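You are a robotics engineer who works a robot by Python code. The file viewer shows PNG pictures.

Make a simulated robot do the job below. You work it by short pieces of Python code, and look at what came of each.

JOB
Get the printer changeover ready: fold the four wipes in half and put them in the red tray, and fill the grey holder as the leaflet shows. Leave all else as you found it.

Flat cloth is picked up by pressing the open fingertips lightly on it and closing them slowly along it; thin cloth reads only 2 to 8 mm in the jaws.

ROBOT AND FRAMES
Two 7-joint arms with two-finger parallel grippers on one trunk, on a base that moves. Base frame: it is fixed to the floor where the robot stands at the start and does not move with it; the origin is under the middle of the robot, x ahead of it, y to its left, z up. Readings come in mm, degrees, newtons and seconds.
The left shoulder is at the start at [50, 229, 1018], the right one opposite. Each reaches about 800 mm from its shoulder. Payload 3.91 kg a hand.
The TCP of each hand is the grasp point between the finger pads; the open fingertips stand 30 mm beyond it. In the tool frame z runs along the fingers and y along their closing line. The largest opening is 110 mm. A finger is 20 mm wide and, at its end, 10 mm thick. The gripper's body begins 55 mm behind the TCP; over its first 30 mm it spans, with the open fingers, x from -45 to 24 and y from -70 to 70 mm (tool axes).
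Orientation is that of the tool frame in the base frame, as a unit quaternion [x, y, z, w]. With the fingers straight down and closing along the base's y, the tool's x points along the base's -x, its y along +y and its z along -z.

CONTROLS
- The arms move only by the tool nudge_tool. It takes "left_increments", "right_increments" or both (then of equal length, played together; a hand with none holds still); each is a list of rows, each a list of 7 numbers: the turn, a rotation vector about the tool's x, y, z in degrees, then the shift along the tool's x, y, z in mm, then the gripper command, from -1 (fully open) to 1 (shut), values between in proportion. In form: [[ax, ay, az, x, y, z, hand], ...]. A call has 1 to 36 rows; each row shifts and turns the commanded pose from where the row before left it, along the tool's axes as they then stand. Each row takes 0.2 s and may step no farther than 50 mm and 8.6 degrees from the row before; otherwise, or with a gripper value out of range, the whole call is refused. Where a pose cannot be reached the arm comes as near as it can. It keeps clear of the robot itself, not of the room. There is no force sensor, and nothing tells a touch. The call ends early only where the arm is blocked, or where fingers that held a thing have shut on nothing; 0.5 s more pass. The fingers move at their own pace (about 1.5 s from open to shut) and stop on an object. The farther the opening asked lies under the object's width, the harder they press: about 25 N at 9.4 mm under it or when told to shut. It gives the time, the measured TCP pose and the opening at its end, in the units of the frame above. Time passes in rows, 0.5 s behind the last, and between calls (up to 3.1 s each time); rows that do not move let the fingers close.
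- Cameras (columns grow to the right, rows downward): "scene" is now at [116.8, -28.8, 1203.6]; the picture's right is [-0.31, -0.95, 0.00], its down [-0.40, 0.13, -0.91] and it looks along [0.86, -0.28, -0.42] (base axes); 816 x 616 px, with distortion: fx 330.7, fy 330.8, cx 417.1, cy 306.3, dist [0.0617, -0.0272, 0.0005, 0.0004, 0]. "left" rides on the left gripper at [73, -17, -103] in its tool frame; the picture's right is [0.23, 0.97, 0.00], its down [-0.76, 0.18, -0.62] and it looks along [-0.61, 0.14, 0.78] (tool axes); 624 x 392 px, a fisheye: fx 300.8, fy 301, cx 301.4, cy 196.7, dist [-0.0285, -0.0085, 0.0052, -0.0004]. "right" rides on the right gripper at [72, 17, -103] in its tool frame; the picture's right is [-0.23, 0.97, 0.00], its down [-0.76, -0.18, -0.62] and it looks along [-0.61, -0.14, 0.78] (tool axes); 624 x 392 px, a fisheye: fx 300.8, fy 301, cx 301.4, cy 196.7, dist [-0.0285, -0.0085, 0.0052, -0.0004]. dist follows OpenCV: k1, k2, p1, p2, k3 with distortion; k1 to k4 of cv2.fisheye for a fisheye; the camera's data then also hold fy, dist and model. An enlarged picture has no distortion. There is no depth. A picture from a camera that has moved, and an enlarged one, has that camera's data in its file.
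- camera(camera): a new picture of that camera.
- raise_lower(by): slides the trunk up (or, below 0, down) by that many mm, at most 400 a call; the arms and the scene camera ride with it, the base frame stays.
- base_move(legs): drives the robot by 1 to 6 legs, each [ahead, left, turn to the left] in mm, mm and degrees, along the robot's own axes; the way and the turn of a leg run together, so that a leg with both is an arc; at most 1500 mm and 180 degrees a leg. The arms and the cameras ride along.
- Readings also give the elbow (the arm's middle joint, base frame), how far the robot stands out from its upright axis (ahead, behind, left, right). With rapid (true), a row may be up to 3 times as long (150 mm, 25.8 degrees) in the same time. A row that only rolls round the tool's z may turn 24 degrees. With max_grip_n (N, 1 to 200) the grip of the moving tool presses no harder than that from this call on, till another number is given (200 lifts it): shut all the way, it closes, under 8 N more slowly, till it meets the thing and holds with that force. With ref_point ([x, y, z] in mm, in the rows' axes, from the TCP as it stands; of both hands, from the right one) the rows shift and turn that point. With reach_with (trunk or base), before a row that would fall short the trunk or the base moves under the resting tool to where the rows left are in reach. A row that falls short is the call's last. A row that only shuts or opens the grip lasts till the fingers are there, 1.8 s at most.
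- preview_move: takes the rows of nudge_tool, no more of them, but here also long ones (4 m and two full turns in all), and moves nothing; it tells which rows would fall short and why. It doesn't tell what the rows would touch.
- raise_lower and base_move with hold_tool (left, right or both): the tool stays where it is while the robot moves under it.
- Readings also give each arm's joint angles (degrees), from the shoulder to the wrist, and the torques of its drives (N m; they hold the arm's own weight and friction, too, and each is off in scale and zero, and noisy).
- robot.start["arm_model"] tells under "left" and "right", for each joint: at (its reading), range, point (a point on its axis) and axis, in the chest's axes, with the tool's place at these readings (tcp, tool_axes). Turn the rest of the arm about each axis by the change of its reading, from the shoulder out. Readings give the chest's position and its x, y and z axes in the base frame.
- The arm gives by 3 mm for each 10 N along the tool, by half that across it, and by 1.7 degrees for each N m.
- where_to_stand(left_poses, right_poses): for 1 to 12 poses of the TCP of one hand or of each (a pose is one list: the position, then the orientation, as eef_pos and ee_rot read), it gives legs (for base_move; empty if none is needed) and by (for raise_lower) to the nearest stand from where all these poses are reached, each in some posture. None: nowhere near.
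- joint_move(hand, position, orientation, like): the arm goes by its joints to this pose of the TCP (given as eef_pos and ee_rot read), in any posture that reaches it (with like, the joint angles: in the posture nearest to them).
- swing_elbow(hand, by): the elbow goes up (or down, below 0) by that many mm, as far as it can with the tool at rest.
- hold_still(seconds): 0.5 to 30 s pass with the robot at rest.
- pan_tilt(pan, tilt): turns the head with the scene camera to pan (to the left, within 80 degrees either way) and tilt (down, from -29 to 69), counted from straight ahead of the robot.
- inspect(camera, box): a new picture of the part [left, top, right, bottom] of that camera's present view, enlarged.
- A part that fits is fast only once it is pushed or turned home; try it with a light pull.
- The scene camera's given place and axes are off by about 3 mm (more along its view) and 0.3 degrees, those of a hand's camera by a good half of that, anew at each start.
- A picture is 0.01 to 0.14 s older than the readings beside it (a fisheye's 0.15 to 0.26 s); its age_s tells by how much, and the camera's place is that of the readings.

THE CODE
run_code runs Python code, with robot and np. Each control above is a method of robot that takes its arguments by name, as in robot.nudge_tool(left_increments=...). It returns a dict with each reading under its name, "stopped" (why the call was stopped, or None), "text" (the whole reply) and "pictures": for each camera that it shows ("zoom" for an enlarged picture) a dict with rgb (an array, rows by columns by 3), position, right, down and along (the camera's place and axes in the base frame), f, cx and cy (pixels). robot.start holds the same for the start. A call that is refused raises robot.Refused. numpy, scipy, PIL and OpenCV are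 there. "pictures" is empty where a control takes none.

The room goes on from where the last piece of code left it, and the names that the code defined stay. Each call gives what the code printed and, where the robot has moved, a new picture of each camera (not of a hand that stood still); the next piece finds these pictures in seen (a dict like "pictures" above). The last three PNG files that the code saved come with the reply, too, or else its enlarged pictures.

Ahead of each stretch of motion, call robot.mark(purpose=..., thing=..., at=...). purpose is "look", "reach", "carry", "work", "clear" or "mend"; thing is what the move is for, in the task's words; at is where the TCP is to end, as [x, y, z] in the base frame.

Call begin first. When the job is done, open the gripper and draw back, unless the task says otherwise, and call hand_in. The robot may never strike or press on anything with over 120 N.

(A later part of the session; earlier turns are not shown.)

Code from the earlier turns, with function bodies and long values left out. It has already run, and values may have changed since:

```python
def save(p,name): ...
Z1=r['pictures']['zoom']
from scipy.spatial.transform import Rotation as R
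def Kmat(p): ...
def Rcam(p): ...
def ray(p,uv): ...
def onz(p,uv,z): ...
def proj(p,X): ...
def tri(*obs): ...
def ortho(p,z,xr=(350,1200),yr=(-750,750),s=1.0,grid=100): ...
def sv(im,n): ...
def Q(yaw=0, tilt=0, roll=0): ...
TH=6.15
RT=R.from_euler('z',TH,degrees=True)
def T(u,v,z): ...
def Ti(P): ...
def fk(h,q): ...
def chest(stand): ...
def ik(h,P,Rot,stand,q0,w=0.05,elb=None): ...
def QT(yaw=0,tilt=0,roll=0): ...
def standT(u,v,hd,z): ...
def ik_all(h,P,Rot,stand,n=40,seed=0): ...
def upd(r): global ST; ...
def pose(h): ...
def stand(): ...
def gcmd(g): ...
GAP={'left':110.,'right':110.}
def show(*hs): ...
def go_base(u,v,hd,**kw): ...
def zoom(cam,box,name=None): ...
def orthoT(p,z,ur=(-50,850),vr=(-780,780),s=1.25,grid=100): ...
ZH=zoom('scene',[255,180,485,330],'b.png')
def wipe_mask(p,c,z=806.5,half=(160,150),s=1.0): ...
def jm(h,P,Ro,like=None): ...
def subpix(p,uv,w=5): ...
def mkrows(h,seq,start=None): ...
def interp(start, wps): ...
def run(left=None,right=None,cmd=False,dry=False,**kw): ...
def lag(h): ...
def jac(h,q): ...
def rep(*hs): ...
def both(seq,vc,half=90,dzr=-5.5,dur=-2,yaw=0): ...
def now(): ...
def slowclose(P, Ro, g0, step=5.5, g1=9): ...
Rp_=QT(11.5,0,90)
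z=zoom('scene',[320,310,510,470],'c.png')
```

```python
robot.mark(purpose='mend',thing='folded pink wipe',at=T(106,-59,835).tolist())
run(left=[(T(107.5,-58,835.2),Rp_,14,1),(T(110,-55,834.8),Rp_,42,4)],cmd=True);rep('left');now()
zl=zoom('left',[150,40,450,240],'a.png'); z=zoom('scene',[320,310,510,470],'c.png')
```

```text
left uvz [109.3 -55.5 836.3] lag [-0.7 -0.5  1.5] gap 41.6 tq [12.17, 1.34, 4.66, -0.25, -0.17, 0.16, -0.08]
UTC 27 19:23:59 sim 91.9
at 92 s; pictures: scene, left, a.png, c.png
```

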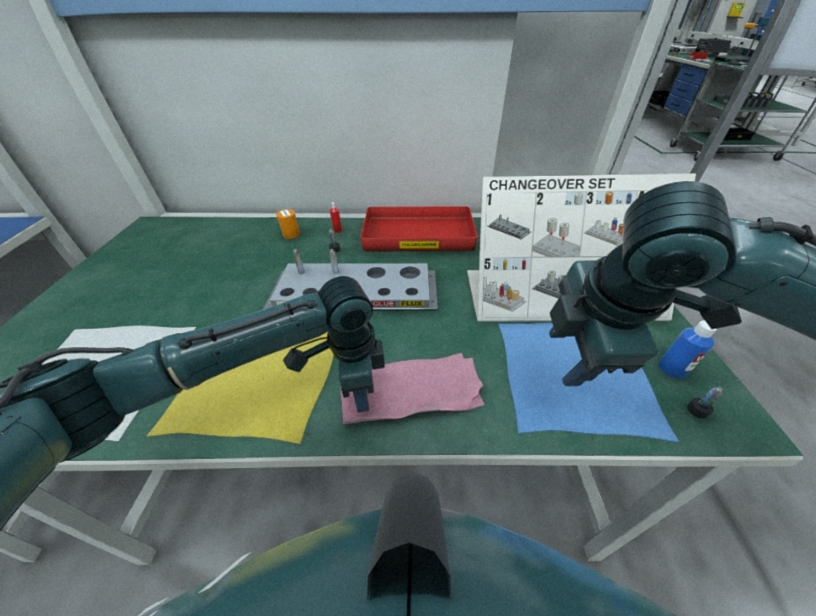

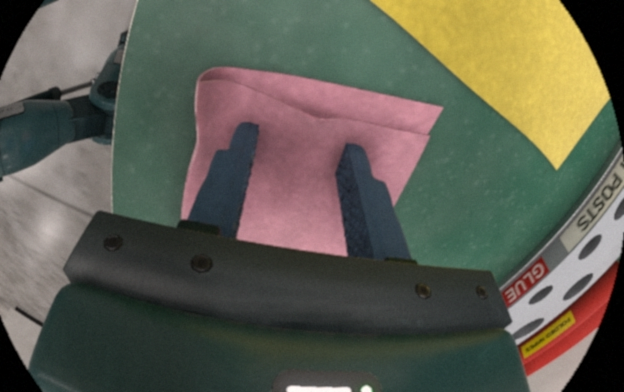

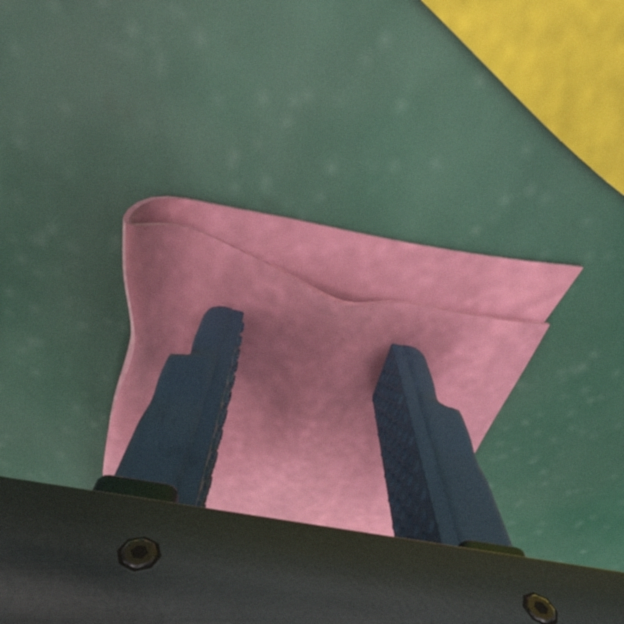

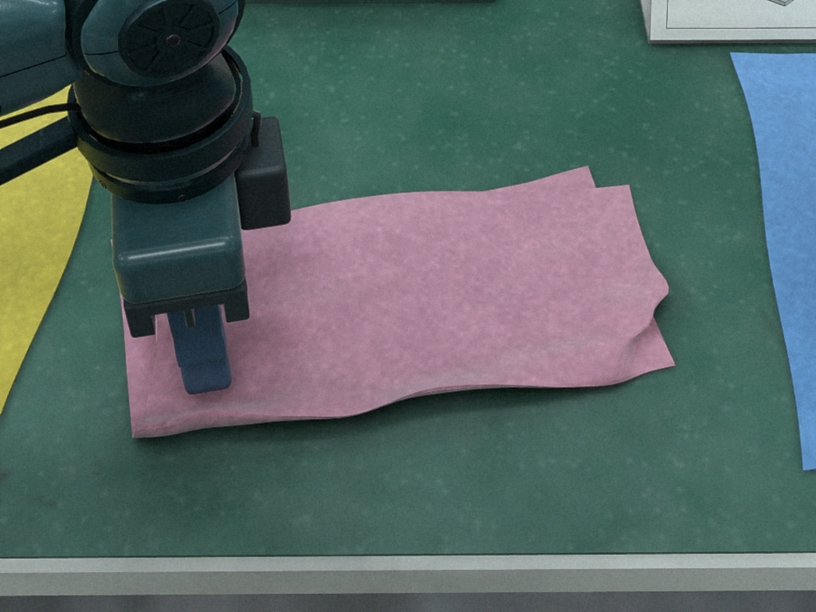

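```python
robot.mark(purpose='work',thing='folded pink wipe',at=T(12,-90,835).tolist())
def pair(c,yaw,half,zl,zr,dr=(2,-6)):
    d=R.from_euler('z',yaw,degrees=True).apply([0,half,0])
    return (T(c[0]+d[0],c[1]+d[1],zl),QT(yaw,0,90)),(T(c[0]-d[0]+dr[0],c[1]-d[1]+dr[1],zr),QT(yaw,0,-90))
(l0,r0)=pair((126,-158.5),9.4,79.6,834.8,830.2)
up=np.array([0,0,1.])
run(left=[(T(110,-55,852),Rp_,42,3),(l0[0]+17*up,l0[1],42,5),(l0[0]+6*up,l0[1],42,2),(l0[0],l0[1],42,2)],
    right=[(r0[0]+25*up,r0[1],32,8),(r0[0]+6*up,r0[1],32,2),(r0[0],r0[1],32,2)],cmd=True);rep()
def dragseq(t0,t1,n,zl,zr):
    L=[];Rr=[]
    for t in np.linspace(t0,t1,n+1)[1:]:
        l,r_=pair((126-34.4*t*t,-158.5+68.5*t*t),9.4+80.6*t,79.6,zl,zr); L.append((*l,42,1)); Rr.append((*r_,32,1))
    return dict(left=L,right=Rr)
run(**dragseq(0,1,24,834.8,830.2),cmd=True,dry=True)
run(**dragseq(0,0.5,12,834.8,830.2),cmd=True);rep()
z=zoom('scene',[320,310,510,470],'c.png')
```

```text
left uvz [112.9 -80.1 836.2] lag [-0.1 -0.1  1.4] gap 41.9 tq [12.42, 0.44, 4.73, 1.04, -0.11, 0.27, 0.0]
right uvz [ 141.6 -243.1  831.7] lag [ 0.6 -0.   1.5] gap 31.9 tq [12.47, -1.11, 4.04, 2.12, -0.02, 0.17, -0.02]
every row is in reach
left uvz [ 57.  -89.6 835.7] lag [0.3 0.3 0.9] gap 41.9 tq [11.05, 0.96, 4.5, 0.58, 0.12, -0.01, 0.0]
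right uvz [ 180.5 -197.9  831.5] lag [0.4 1.  1.3] gap 31.9 tq [13.92, -0.41, 4.26, 2.04, -0.11, 0.21, -0.04]
at 97 s; pictures: scene, right, left, c.png
```

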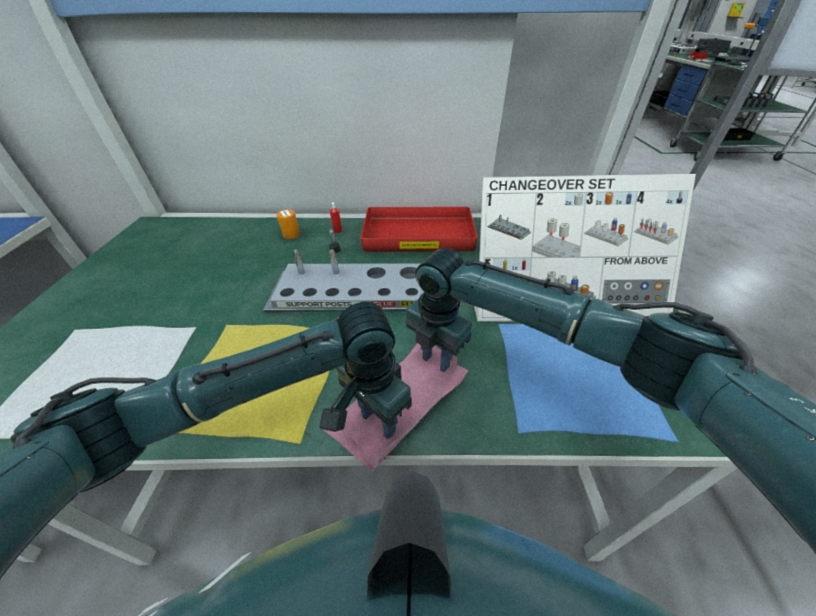

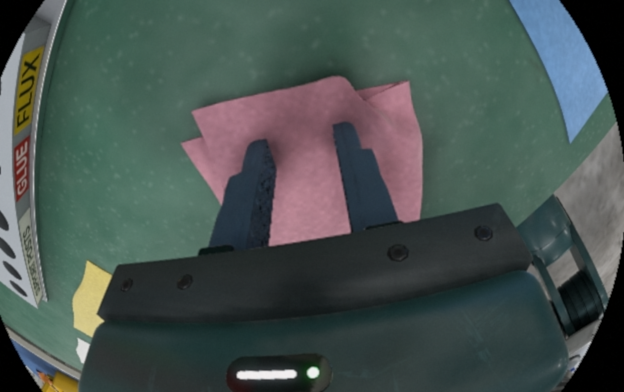

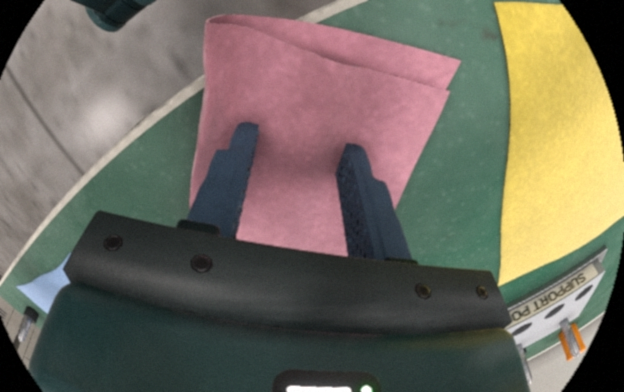

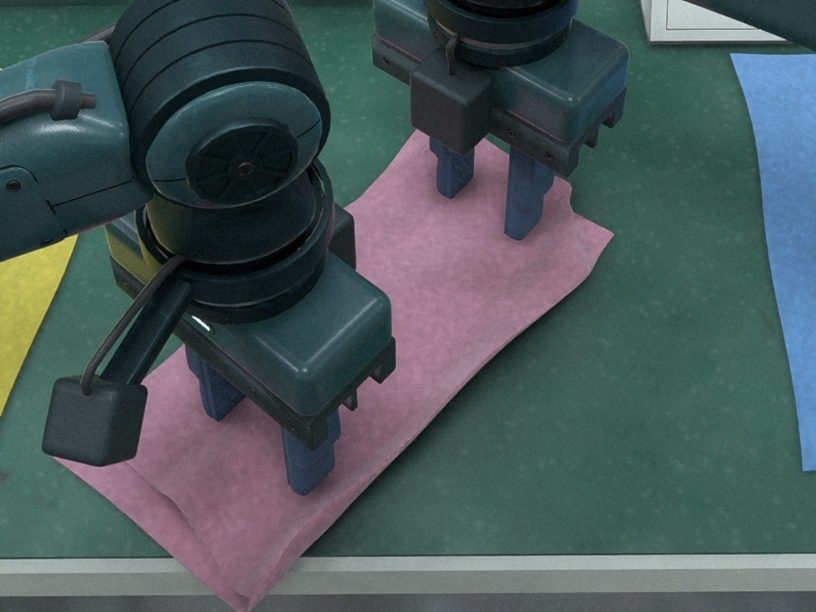

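```python
run(**dragseq(0.5,1,12,834.2,830.2),cmd=True);rep()
z=zoom('scene',[290,330,480,490],'c.png'); zl=zoom('left',[150,0,480,240],'a.png')
show()
```

```text
left uvz [ 11.8 -90.1 835. ] lag [-0.2 -0.1  0.8] gap 41.9 tq [9.11, 0.77, 4.13, 1.66, 0.09, 0.04, 0.03]
right uvz [173.2 -95.3 831.1] lag [-0.   0.7  0.9] gap 31.9 tq [13.57, -2.33, 3.27, 2.31, -0.03, 0.18, 0.01]
left uvz [ 11.8 -90.1 835. ] zaxis [ 0.   -0.01 -1.  ] gap 41.9 q [44.8, 25.0, -67.8, 111.7, 51.8, -102.9, 74.7] tq [9.11, 0.77, 4.13, 1.66, 0.09, 0.04, 0.03] elb [-82. 191. 968.]
right uvz [173.2 -95.3 831.1] zaxis [ 0.01 -0.   -1.  ] gap 31.9 q [69.6, -5.5, -84.1, 51.3, 69.0, -83.2, -123.6] tq [13.57, -2.33, 3.27, 2.31, -0.03, 0.18, 0.01] elb [  -8. -332. 1063.]
stand uv [-345. -150.] hd -0.6 chest z 1168.0 t 100.2
at 100 s; pictures: scene, right, left, c.png, a.png
```

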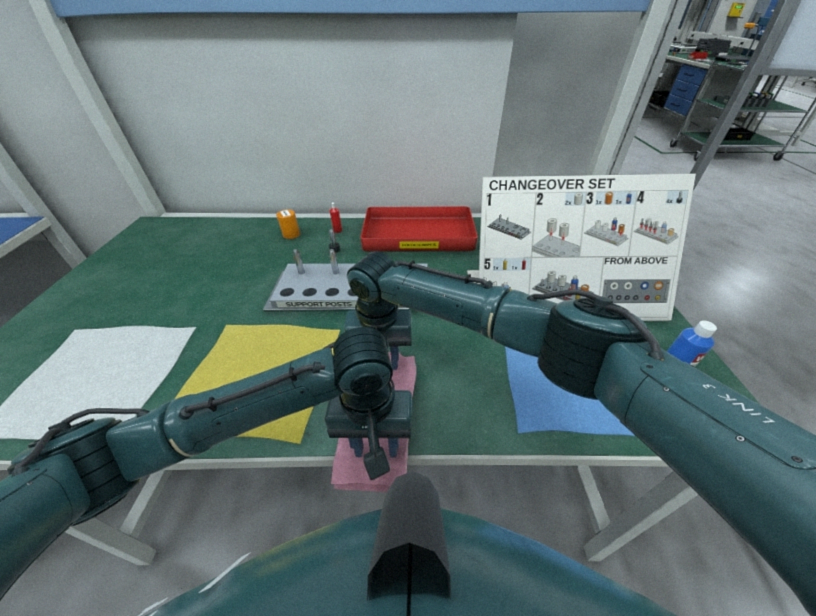

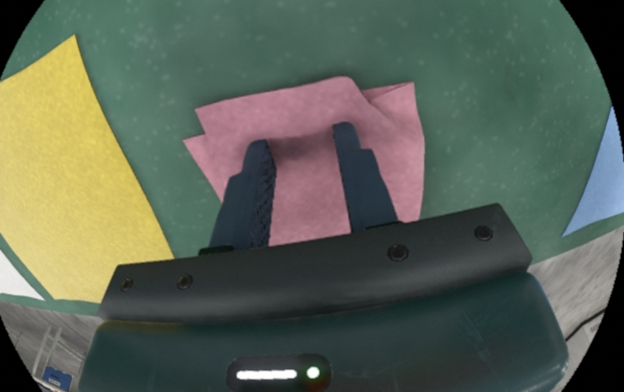

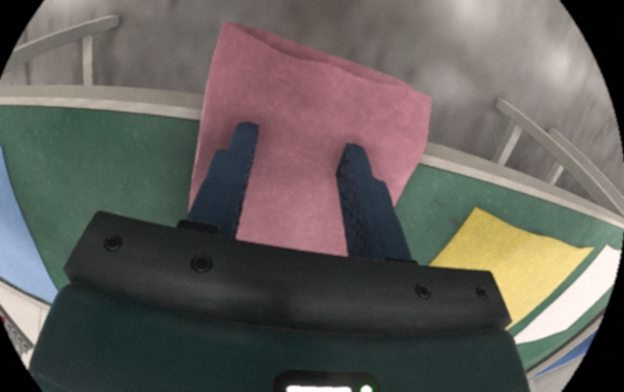

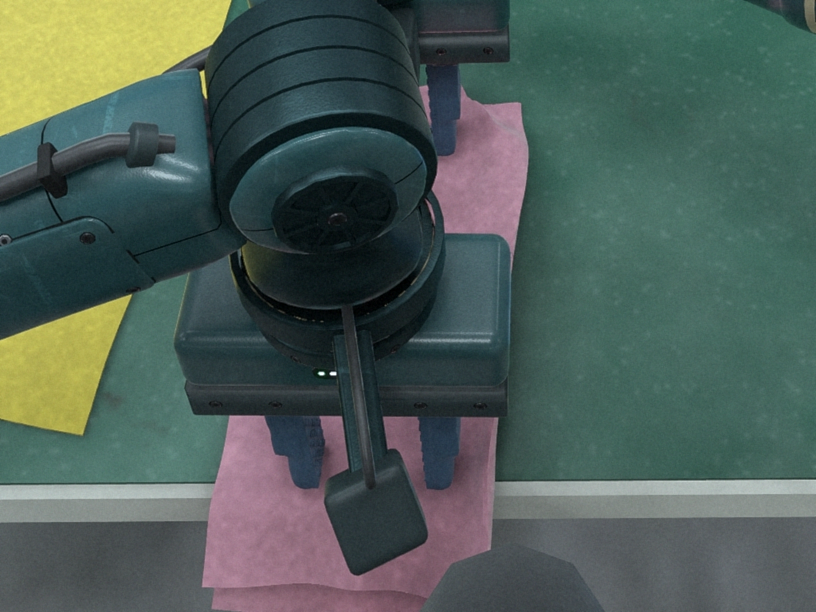

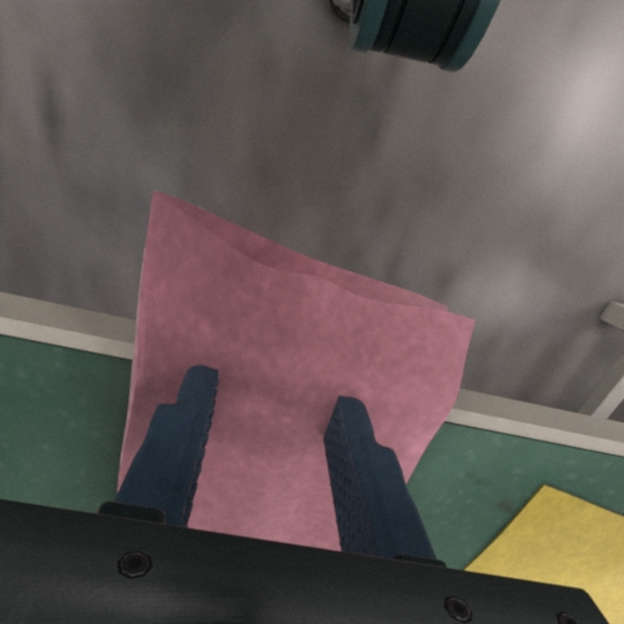

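```python
X,e=tri((zl,(474,320)),(z,(203,585)));print('top corner',Ti(X),e)
X,e=tri((zl,(447,305)),(z,(213,609)));print('bottom corner',Ti(X),e)
print('edge',Ti(onz(zl,[(0,335),(132,359),(450,423),(622,462)],805)))
print('edge scene',Ti(onz(z,[(0,483),(212,482),(500,481),(814,479)],805)))
def tips(u,v,zz,Ro): return T(u,v,zz)-Ro.apply([0,0,30.])
def pv(h,poses,start=None):
    rows=mkrows(h,[(P,Ro,GAP[h]) for P,Ro in poses],start or pose(h)); return robot.preview_move(**{h+'_increments':rows})['text']
for yw,tl in [(0,90),(-15,85),(-20,75)]:
    Rh=QT(yw,tl,90)
    print(yw,tl,pv('left',[(T(5,-80,900),QT(60,10,90)),(tips(-70,-70,850,QT(-10,50,90)),QT(-10,50,90)),(tips(-65,-90,800,Rh),Rh),(tips(-8,-90,803,Rh),Rh)]))
```

```text
top corner [-28.11 -20.28 778.55] [0.5, 0.5]
bottom corner [-24.44 -17.62 743.73] [0.9, 0.9]
edge [[   8.1  -185.78  805.  ]
 [   6.43 -142.59  805.  ]
 [   4.36  -22.57  805.  ]
 [   4.97   55.93  805.  ]]
edge scene [[   1.24   62.55  805.  ]
 [   1.08  -23.27  805.  ]
 [   0.71 -140.02  805.  ]
 [   0.69 -267.5   805.  ]]
0 90 left hand would fall short: row 2, 3, 4 (row 2: the arm would meet the robot's body; short by 32.0 mm and 25.0 degrees; no clear posture reaches the last pose from here; it does with the base -71.0 mm ahead and 71.0 to the left; with reach_with the robot looks for a place from which the rows are in reach)
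-15 85 left hand would fall short: row 2, 3, 4 (row 2: the arm would meet the robot's body; short by 32.0 mm and 25.0 degrees; no clear posture reaches the last pose from here; it does with the base -71.0 mm ahead and 71.0 to the left; it does with the tool turned by [5.0, 30.0, 0.0] degrees about the base axes; with reach_with the robot looks for a place from which the rows are in reach)
-20 75 left hand would fall short: row 2, 3, 4 (row 2: the arm would meet the robot's body; short by 32.0 mm and 25.0 degrees; no clear posture reaches the last pose from here; it does with the base -71.0 mm ahead and 71.0 to the left; it does with the tool turned by [4.0, 15.0, 0.0] degrees about the base axes; with reach_with the robot looks for a place from which the rows are in reach)
at 100 s; pictures: scene
```

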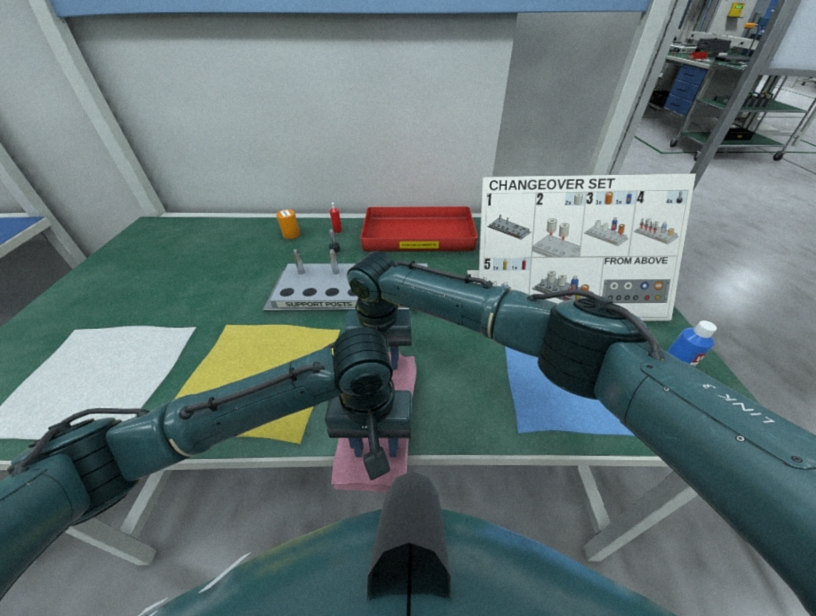

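```python
robot.mark(purpose='reach',thing='folded pink wipe',at=tips(-7,-83,804,QT(0,90,90)).tolist())
run(left=[(T(12,-90,850),QT(90,0,90),42,2),(T(40,-70,900),QT(50,12,90),70,6)],right=[(T(173,-96,850),QT(90,0,-90),32,2),(T(150,-300,990),QT(45,10,-90),32,6)],cmd=True)
go_base(-480,-190,0); show()
Rh=QT(0,88,90)
w=[(tips(-85,-90,830,QT(15,50,90)),QT(15,50,90),90,8),(tips(-62,-83,802,Rh),Rh,96,6)]
run(left=w,dry=True)
```

```text
left uvz [ -93.6 -106.1  899.9] zaxis [ 0.13  0.16 -0.98] gap 70.0 q [73.1, 26.9, -87.7, 114.4, 65.8, -100.1, 46.8] tq [12.19, 0.53, 5.67, -0.17, -0.26, 0.05, -0.01] elb [-155.  161. 1085.]
right uvz [  19.6 -333.8  989.4] zaxis [ 0.12  0.12 -0.98] gap 31.9 q [74.2, 37.6, -67.1, 99.0, 77.2, -94.9, -78.7] tq [14.65, -0.03, 5.91, 1.66, -0.01, 0.14, -0.02] elb [-175. -593. 1104.]
stand uv [-477. -196.] hd 0.1 chest z 1166.7 t 104.1
every row is in reach
at 104 s; pictures: scene, right, left
```

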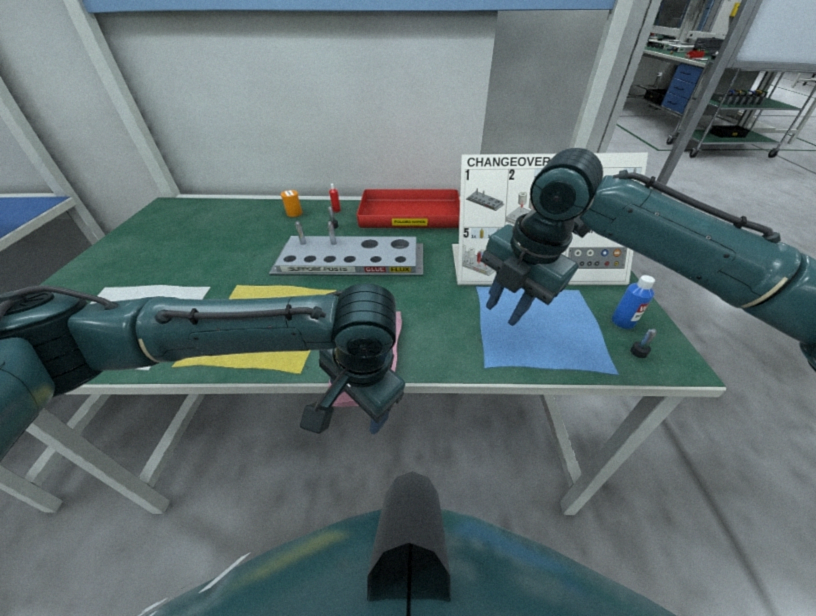

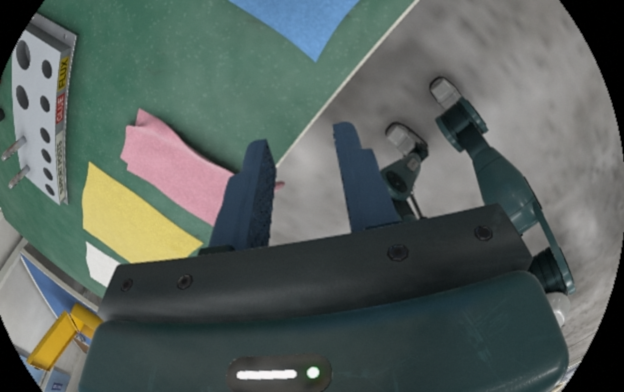

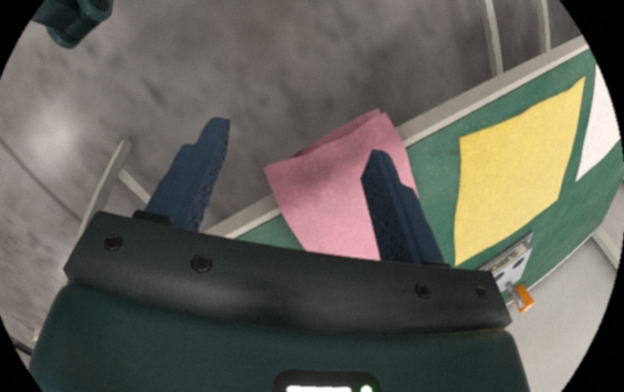

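```python
run(left=w);show('left')
zl=zoom('left',[130,20,480,260],'a.png'); z=zoom('scene',[290,290,470,440],'c.png')
```

```text
left uvz [-91.9 -83.2 803.1] zaxis [ 1.    0.   -0.04] gap 96.1 q [60.4, 17.4, -138.8, 105.0, -33.1, -112.4, 42.1] tq [9.96, 0.43, 3.47, 0.63, -0.7, -0.37, 0.03] elb [-175.  119. 1005.]
stand uv [-478. -196.] hd 0.1 chest z 1166.2 t 108.1
at 108 s; pictures: scene, left, a.png, c.png
```

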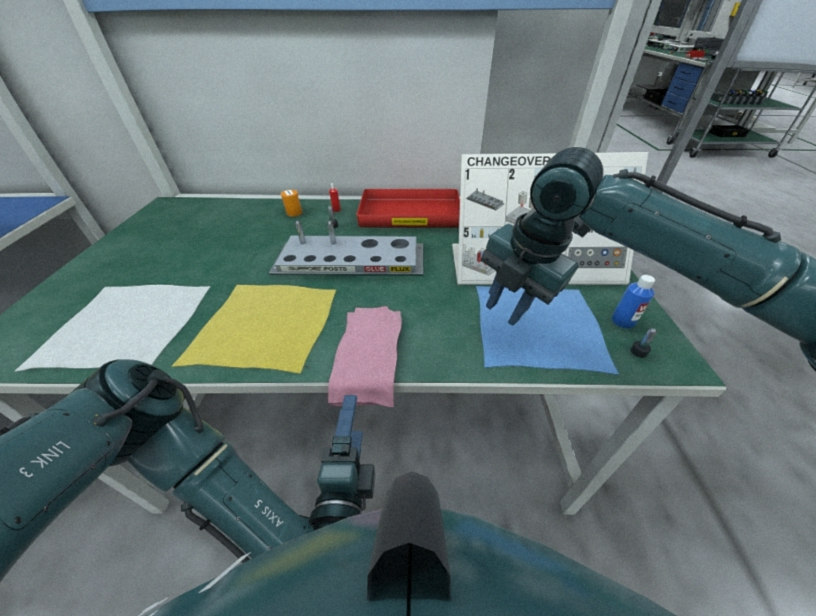

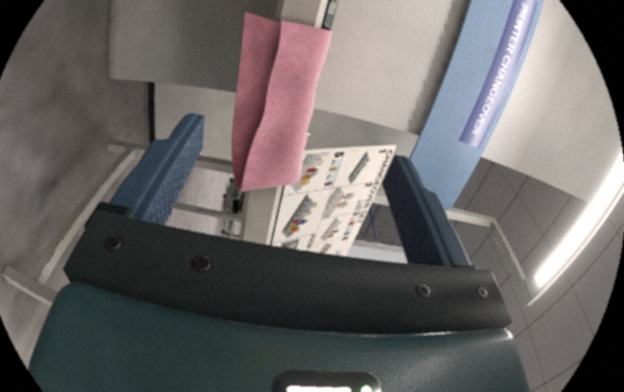

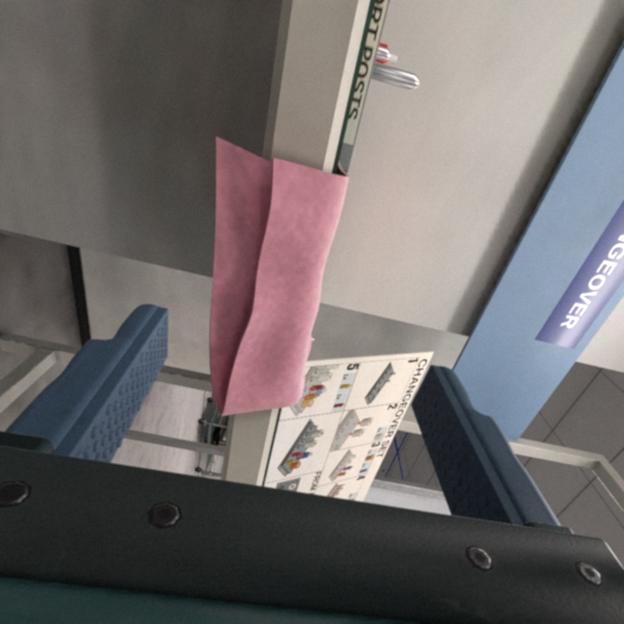

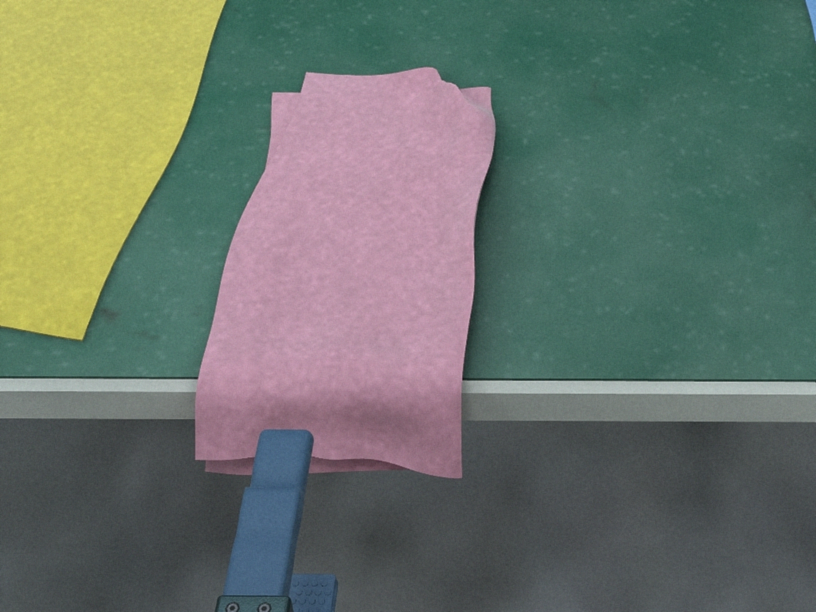

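```python
for nm,a,b in [('top corner',(273,158),(195,459)),('bot corner',(216,136),(205,471)),('fold end',(223,416),(462,477))]:
    X,e=tri((zl,a),(z,b));print(nm,Ti(X).round(0),e)
def onu(p,uv,u):
    v=RT.inv().apply(ray(p,uv)); o=Ti(p['position']); return o+v*((u-o[0])/v[:,0])[:,None]
print('table top edge',onu(zl,[(335,172),(366,0),(277,409)],0).round(1))
print('apron bottom',onu(zl,[(274,152),(294,0),(228,420)],0).round(1))
print('mid of bottom edge',onu(zl,[(211,300)],-25).round(0),'top',onu(zl,[(254,300)],-27).round(0))
```

```text
top corner [-25. -24. 776.] [1.8, 1.8]
bot corner [-17. -23. 754.] [1.7, 1.7]
fold end [ -30. -145.  771.] [0.6, 0.6]
table top edge [[   0.   -27.2  800.2]
 [   0.    23.6  796.8]
 [   0.  -155.5  799.5]]
apron bottom [[   0.   -26.2  773.7]
 [   0.    18.1  772.6]
 [   0.  -172.   770.8]]
mid of bottom edge [[-25. -85. 758.]] top [[-27. -79. 777.]]
at 108 s; pictures: none, as the robot has not moved
```

```python
def lowtip(u,v,zz,Ro,g):
    # TCP such that the pad tip of the lower finger is at (u,v,z)
    y=Ro.apply([0,1,0]); y=y if y[2]>0 else -y
    return tips(u,v,zz,Ro)+y*g/2
for tl in [120,126,132]:
    Rc_=QT(0,tl,90)
    w=[(lowtip(-45,-85,725,Rc_,60),Rc_,60,7),(lowtip(-10,-85,745,Rc_,56),Rc_,56,3),(lowtip(-13,-85,787,Rc_,50),Rc_,50,5)]
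    print(tl); run(left=w,dry=True)
```

```text
120
every row is in reach
126
every row is in reach
132
every row is in reach
at 108 s; pictures: scene
```

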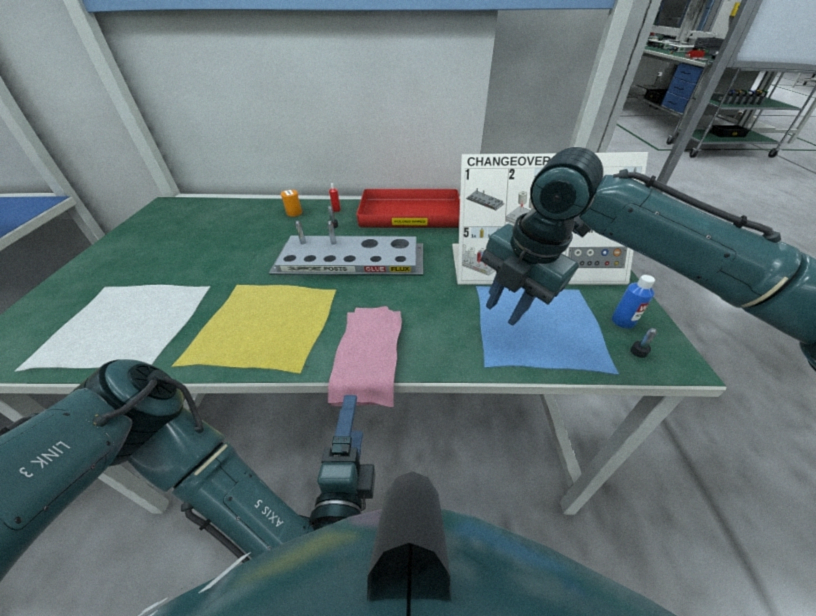

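```python
Rc_=QT(0,130,90)
run(left=[(lowtip(-45,-85,727,Rc_,60),Rc_,60,7),(lowtip(-9,-85,748,Rc_,56),Rc_,56,3),(lowtip(-10,-85,762,Rc_,56),Rc_,56,2)],cmd=True);show('left')
zl=zoom('left',[150,0,450,230],'a.png'); z=zoom('scene',[290,320,470,470],'c.png')
```

```text
left uvz [-51.  -85.  764.5] zaxis [0.77 0.   0.64] gap 57.1 q [30.1, 6.6, -108.4, 40.6, -81.4, -110.0, 56.1] tq [9.34, -1.24, 1.71, -0.67, -0.54, -0.49, -0.01] elb [-279.   56.  895.]
stand uv [-478. -196.] hd 0.1 chest z 1166.7 t 111.0
at 111 s; pictures: scene, left, a.png, c.png
```

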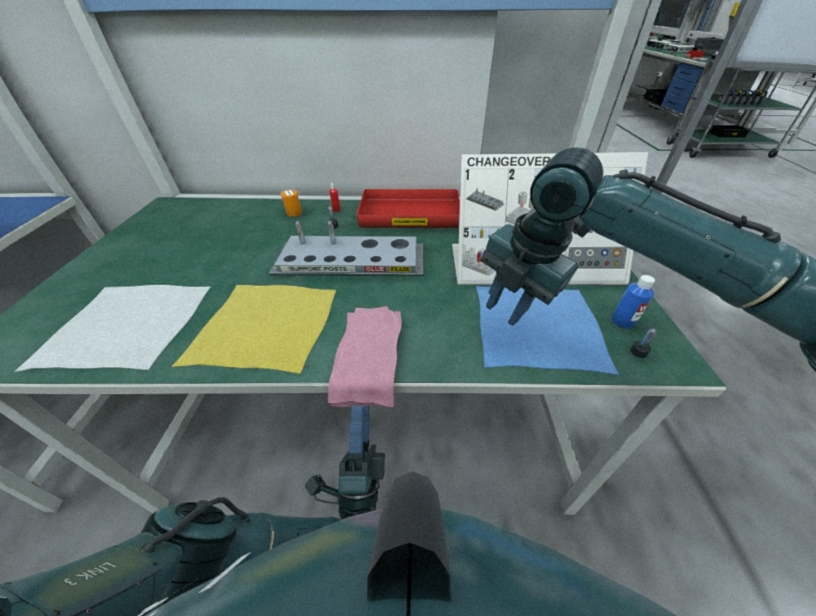

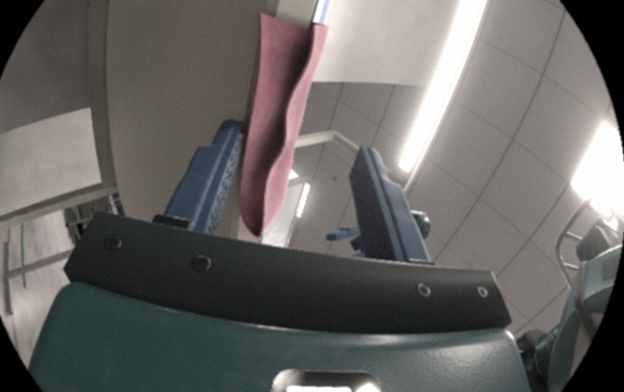

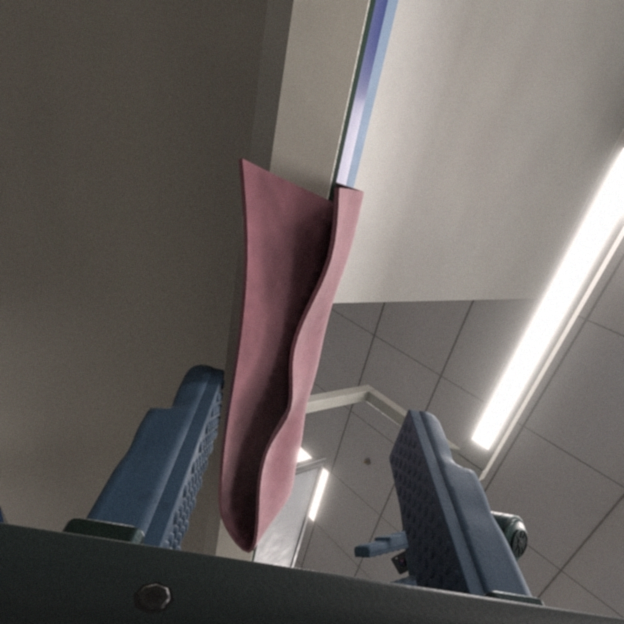

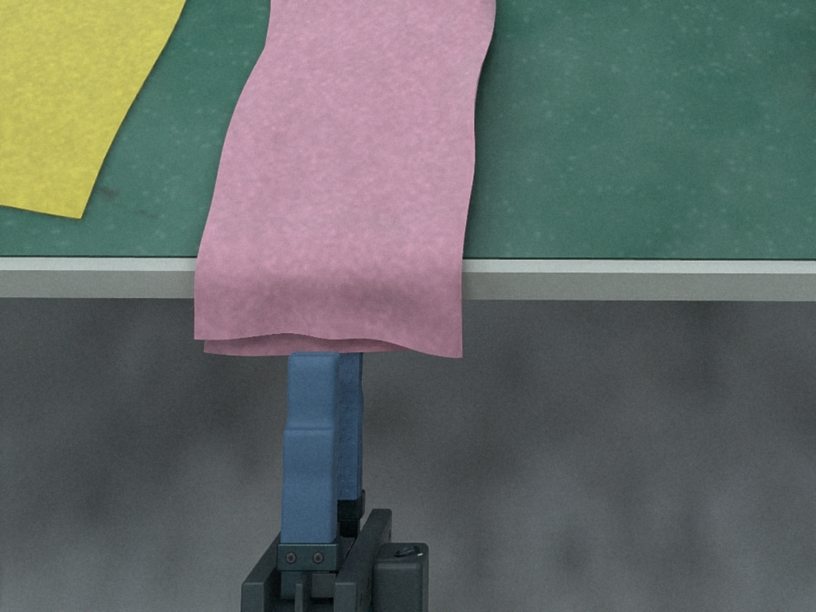

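```python
for u in [0,-5,-10,-15]:
    print(u,'apron bottom',onu(zl,[(272,168),(292,5)],u)[:,1:].round(1).tolist(),'top',onu(zl,[(329,195),(367,5)],u)[:,1:].round(1).tolist())
    print('   scene: mat',onu(z,[(600,259)],u)[0,2].round(1),'frame top',onu(z,[(600,273)],u)[0,2].round(1),'bottom',onu(z,[(600,300)],u)[0,2].round(1))
```

```text
0 apron bottom [[-23.7, 773.3], [7.0, 772.4]] top [[-27.5, 795.3], [13.1, 794.5]]
   scene: mat 804.7 frame top 793.8 bottom 772.0
-5 apron bottom [[-23.2, 769.6], [6.2, 768.8]] top [[-26.8, 790.7], [12.0, 790.0]]
   scene: mat 811.9 frame top 801.1 bottom 779.6
-10 apron bottom [[-22.8, 766.0], [5.4, 765.2]] top [[-26.2, 786.1], [10.9, 785.4]]
   scene: mat 819.0 frame top 808.4 bottom 787.2
-15 apron bottom [[-22.3, 762.3], [4.6, 761.5]] top [[-25.6, 781.6], [9.9, 780.9]]
   scene: mat 826.2 frame top 815.7 bottom 794.8
at 111 s; pictures: none, as the robot has not moved
```

```python
run(left=[(lowtip(-15,-85,778,Rc_,48),Rc_,48,3),(lowtip(-12,-85,790,Rc_,36),Rc_,36,3)],cmd=True);rep('left')
zl=zoom('left',[150,0,450,230],'a.png'); z=zoom('scene',[290,320,470,470],'c.png')
```

```text
left uvz [-45.8 -84.7 784.6] lag [0.7 0.3 0.1] gap 36.0 tq [8.96, -0.56, 2.39, 0.76, -0.57, -0.35, 0.0]
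at 113 s; pictures: scene, left, a.png, c.png
```

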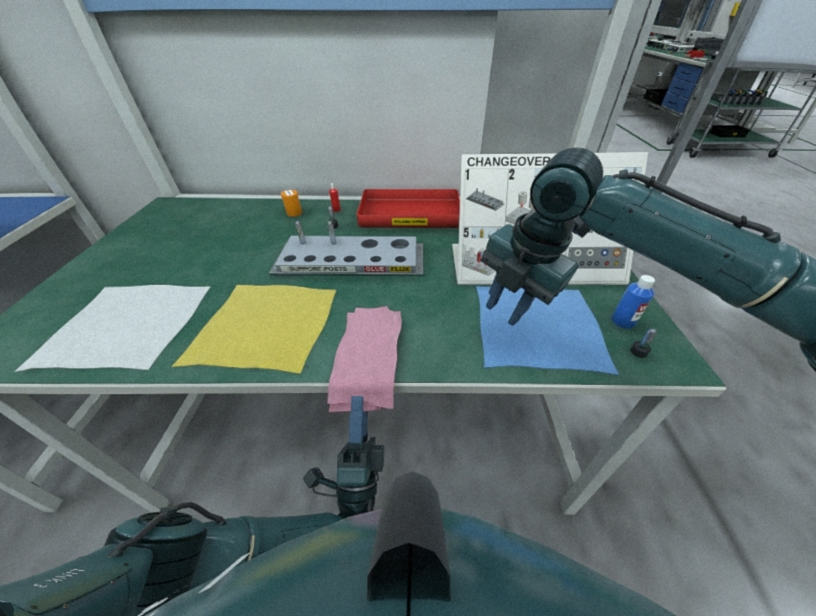

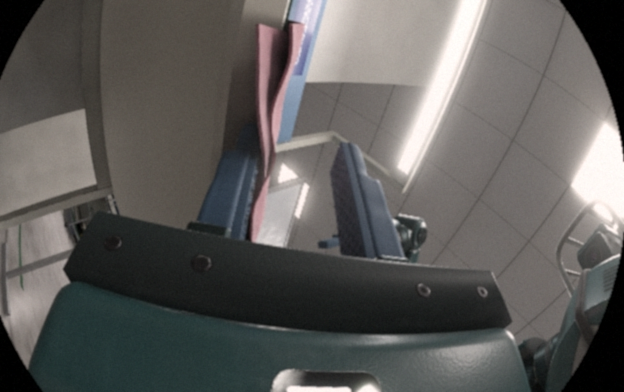

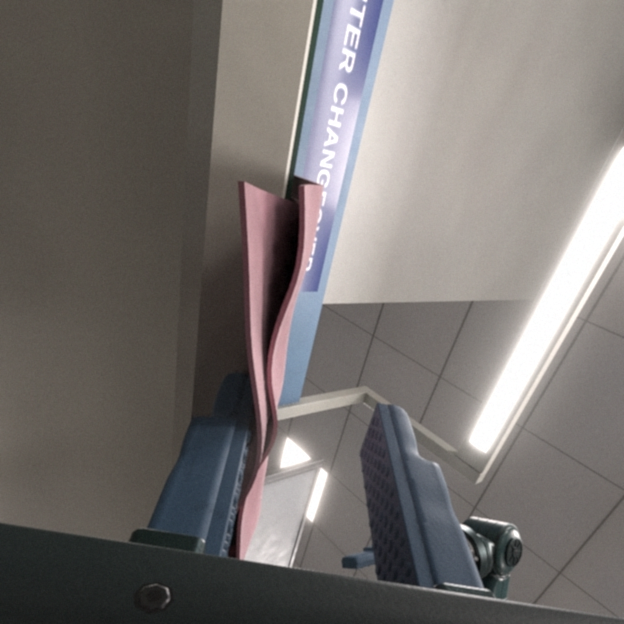

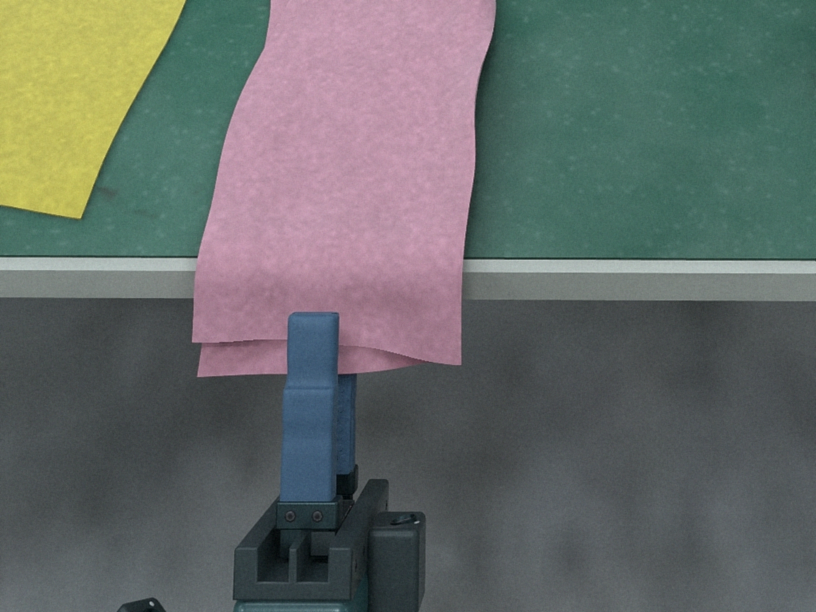

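```python
robot.mark(purpose='reach',thing='folded pink wipe',at=lowtip(-9,-85,797,Rc_,2).tolist())
run(left=[(lowtip(-9,-85,796,Rc_,12),Rc_,12,4),(lowtip(-9,-85,797,Rc_,2),Rc_,0,2)],cmd=True);rep('left');now()
zl=zoom('left',[150,0,450,230],'a.png'); z=zoom('scene',[290,320,470,470],'c.png')
```

```text
left uvz [-32.  -85.1 777.9] lag [ 0.6 -0.1 -0.6] gap 2.7 tq [8.67, -0.93, 2.7, 0.78, -0.44, -0.38, -0.03]
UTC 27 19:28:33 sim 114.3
at 114 s; pictures: scene, left, a.png, c.png
```

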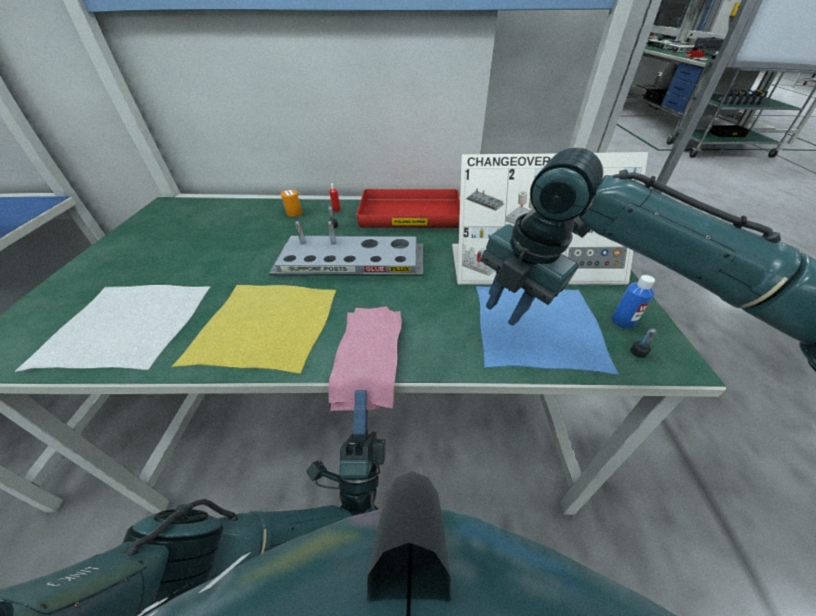

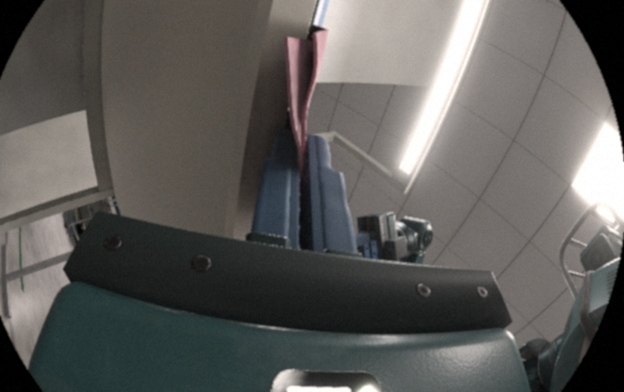

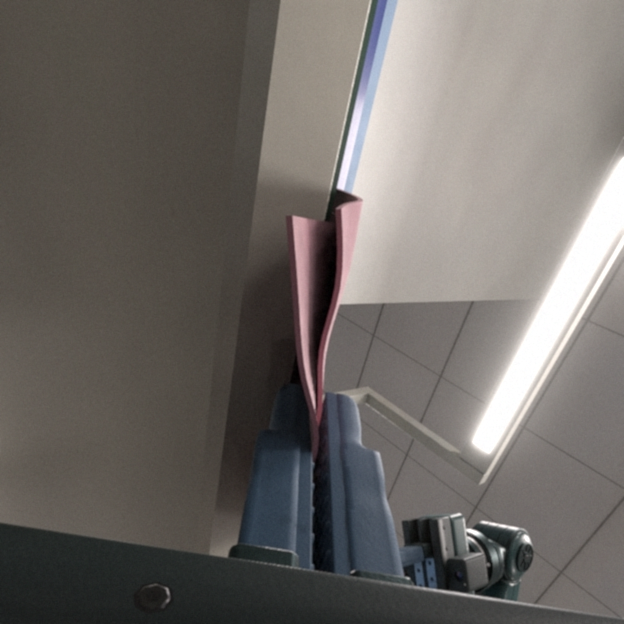

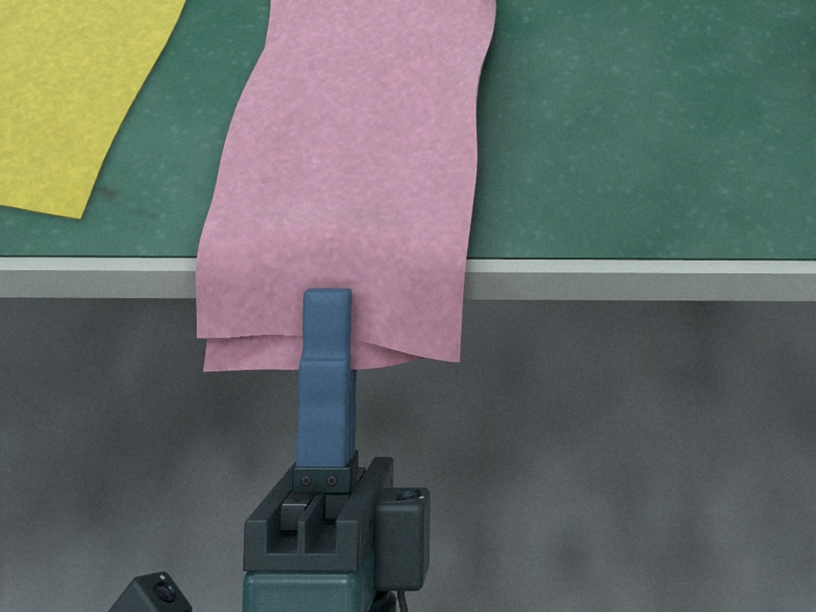

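```python
robot.mark(purpose='carry',thing='folded pink wipe',at=T(665,-55,850).tolist())
def tp(u,v,zz,Ro,g,n): return (tips(u,v,zz,Ro),Ro,g,n)
wl=[tp(-15,-85,830,QT(0,122,90),0,3),tp(-12,-85,880,QT(0,100,90),0,4),tp(15,-90,950,QT(0,68,90),0,5),tp(60,-100,1025,QT(0,38,90),0,5),tp(100,-110,1095,QT(0,14,90),0,5)]
wr=[(T(-190,-520,1000),QT(20,10,-90),40,22)]
run(left=wl,right=wr,cmd=False);show()
z=zoom('scene',[280,140,520,400],'c.png')
```

```text
left uvz [  91.9 -111.1 1124.5] zaxis [ 0.24  0.   -0.97] gap 2.5 q [90.9, 14.8, -63.8, 72.0, 70.3, -107.1, -39.1] tq [16.5, 0.99, 5.51, -0.95, -0.37, 0.4, -0.05] elb [-125.  102. 1183.]
right uvz [-190.2 -519.9 1000.4] zaxis [ 0.17  0.06 -0.98] gap 40.9 q [61.8, 99.0, -58.9, 142.6, 90.6, -79.5, -64.7] tq [4.11, 3.24, 4.32, -0.16, -0.01, 0.12, -0.01] elb [-448. -728. 1193.]
stand uv [-478. -196.] hd 0.1 chest z 1169.3 t 119.9
at 120 s; pictures: scene, right, left, c.png
```

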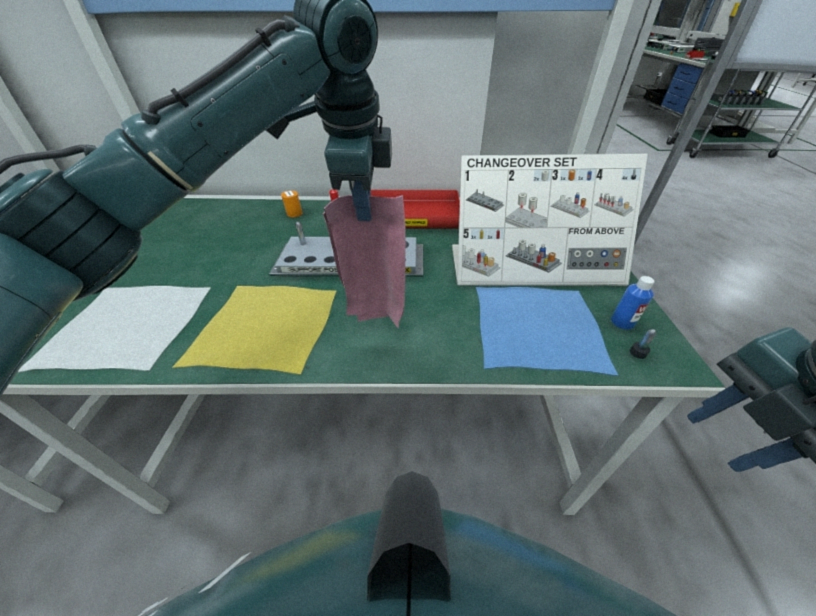

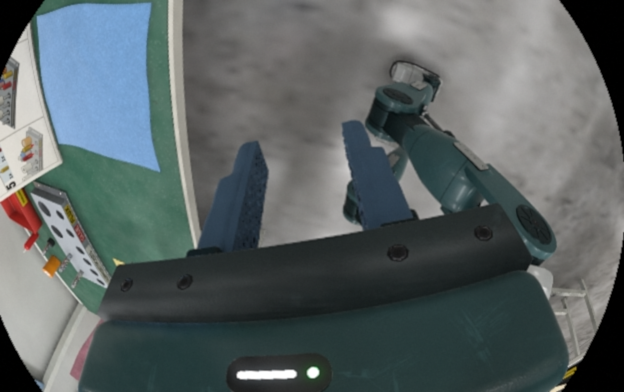

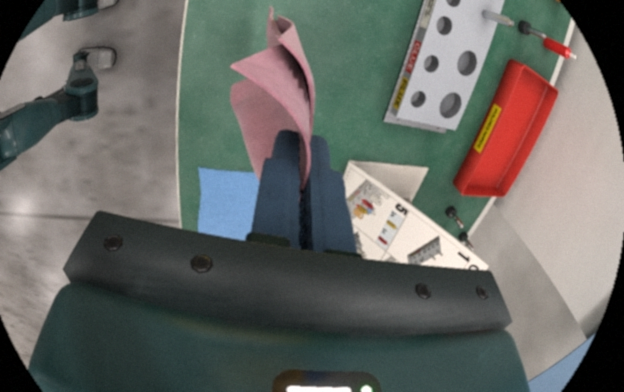

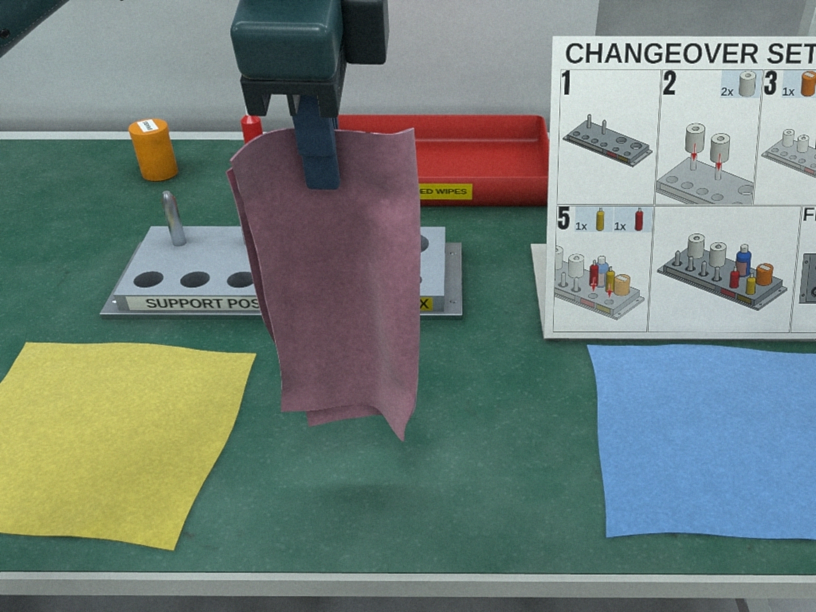

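```python
def wts(left=None,right=None):
    kw={}
    if left: kw['left_poses']=[[*map(float,P),*map(float,Ro.as_quat())] for P,Ro in left]
    if right: kw['right_poses']=[[*map(float,P),*map(float,Ro.as_quat())] for P,Ro in right]
    r=robot.where_to_stand(**kw)
    if r['legs'] is None: return None
    x,y,hd,zc=stand()
    for a,l,t in r['legs']:
        th=np.radians(t)
        d=np.array([a,l]) if abs(th)<1e-6 else np.array([[np.sin(th),-(1-np.cos(th))],[1-np.cos(th),np.sin(th)]])@np.array([a,l])/th
        d=R.from_euler('z',hd,degrees=True).apply([d[0],d[1],0]); x+=d[0];y+=d[1];hd+=t
    return Ti([x,y,0])[:2].round(0).tolist(),round(hd-TH),round(zc+r['by'])
def Qlay(fwd,side,roll=180):
    # fingers down, leaned fwd toward +u and by side toward -v
    return RT*R.from_euler('x',-side,degrees=True)*R.from_euler('y',180-fwd,degrees=True)*R.from_euler('z',roll,degrees=True)
print(RT.inv().apply(Qlay(8,20,0).as_matrix().T))
for u in [600,630,660,690,720]:
    Ro=Qlay(8,20,0)
    print(u,wts(left=[(tips(u,-280,1060,Ro),Ro),(tips(u,-55,825,Ro),Ro)]),wts(left=[(tips(u,-160,960,Ro),Ro)]))
hip=onz(seen['right'],[(530,235),(400,100)],700);print(Ti(hip))
```

```text
[[-0.99 -0.05 -0.13]
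 [-0.    0.94 -0.34]
 [ 0.14 -0.34 -0.93]]
600 None None
630 None None
660 None None
690 None None
720 None None
[[-666.48 -268.81  700.  ]
 [-285.68 -458.53  700.  ]]
at 120 s; pictures: scene
```

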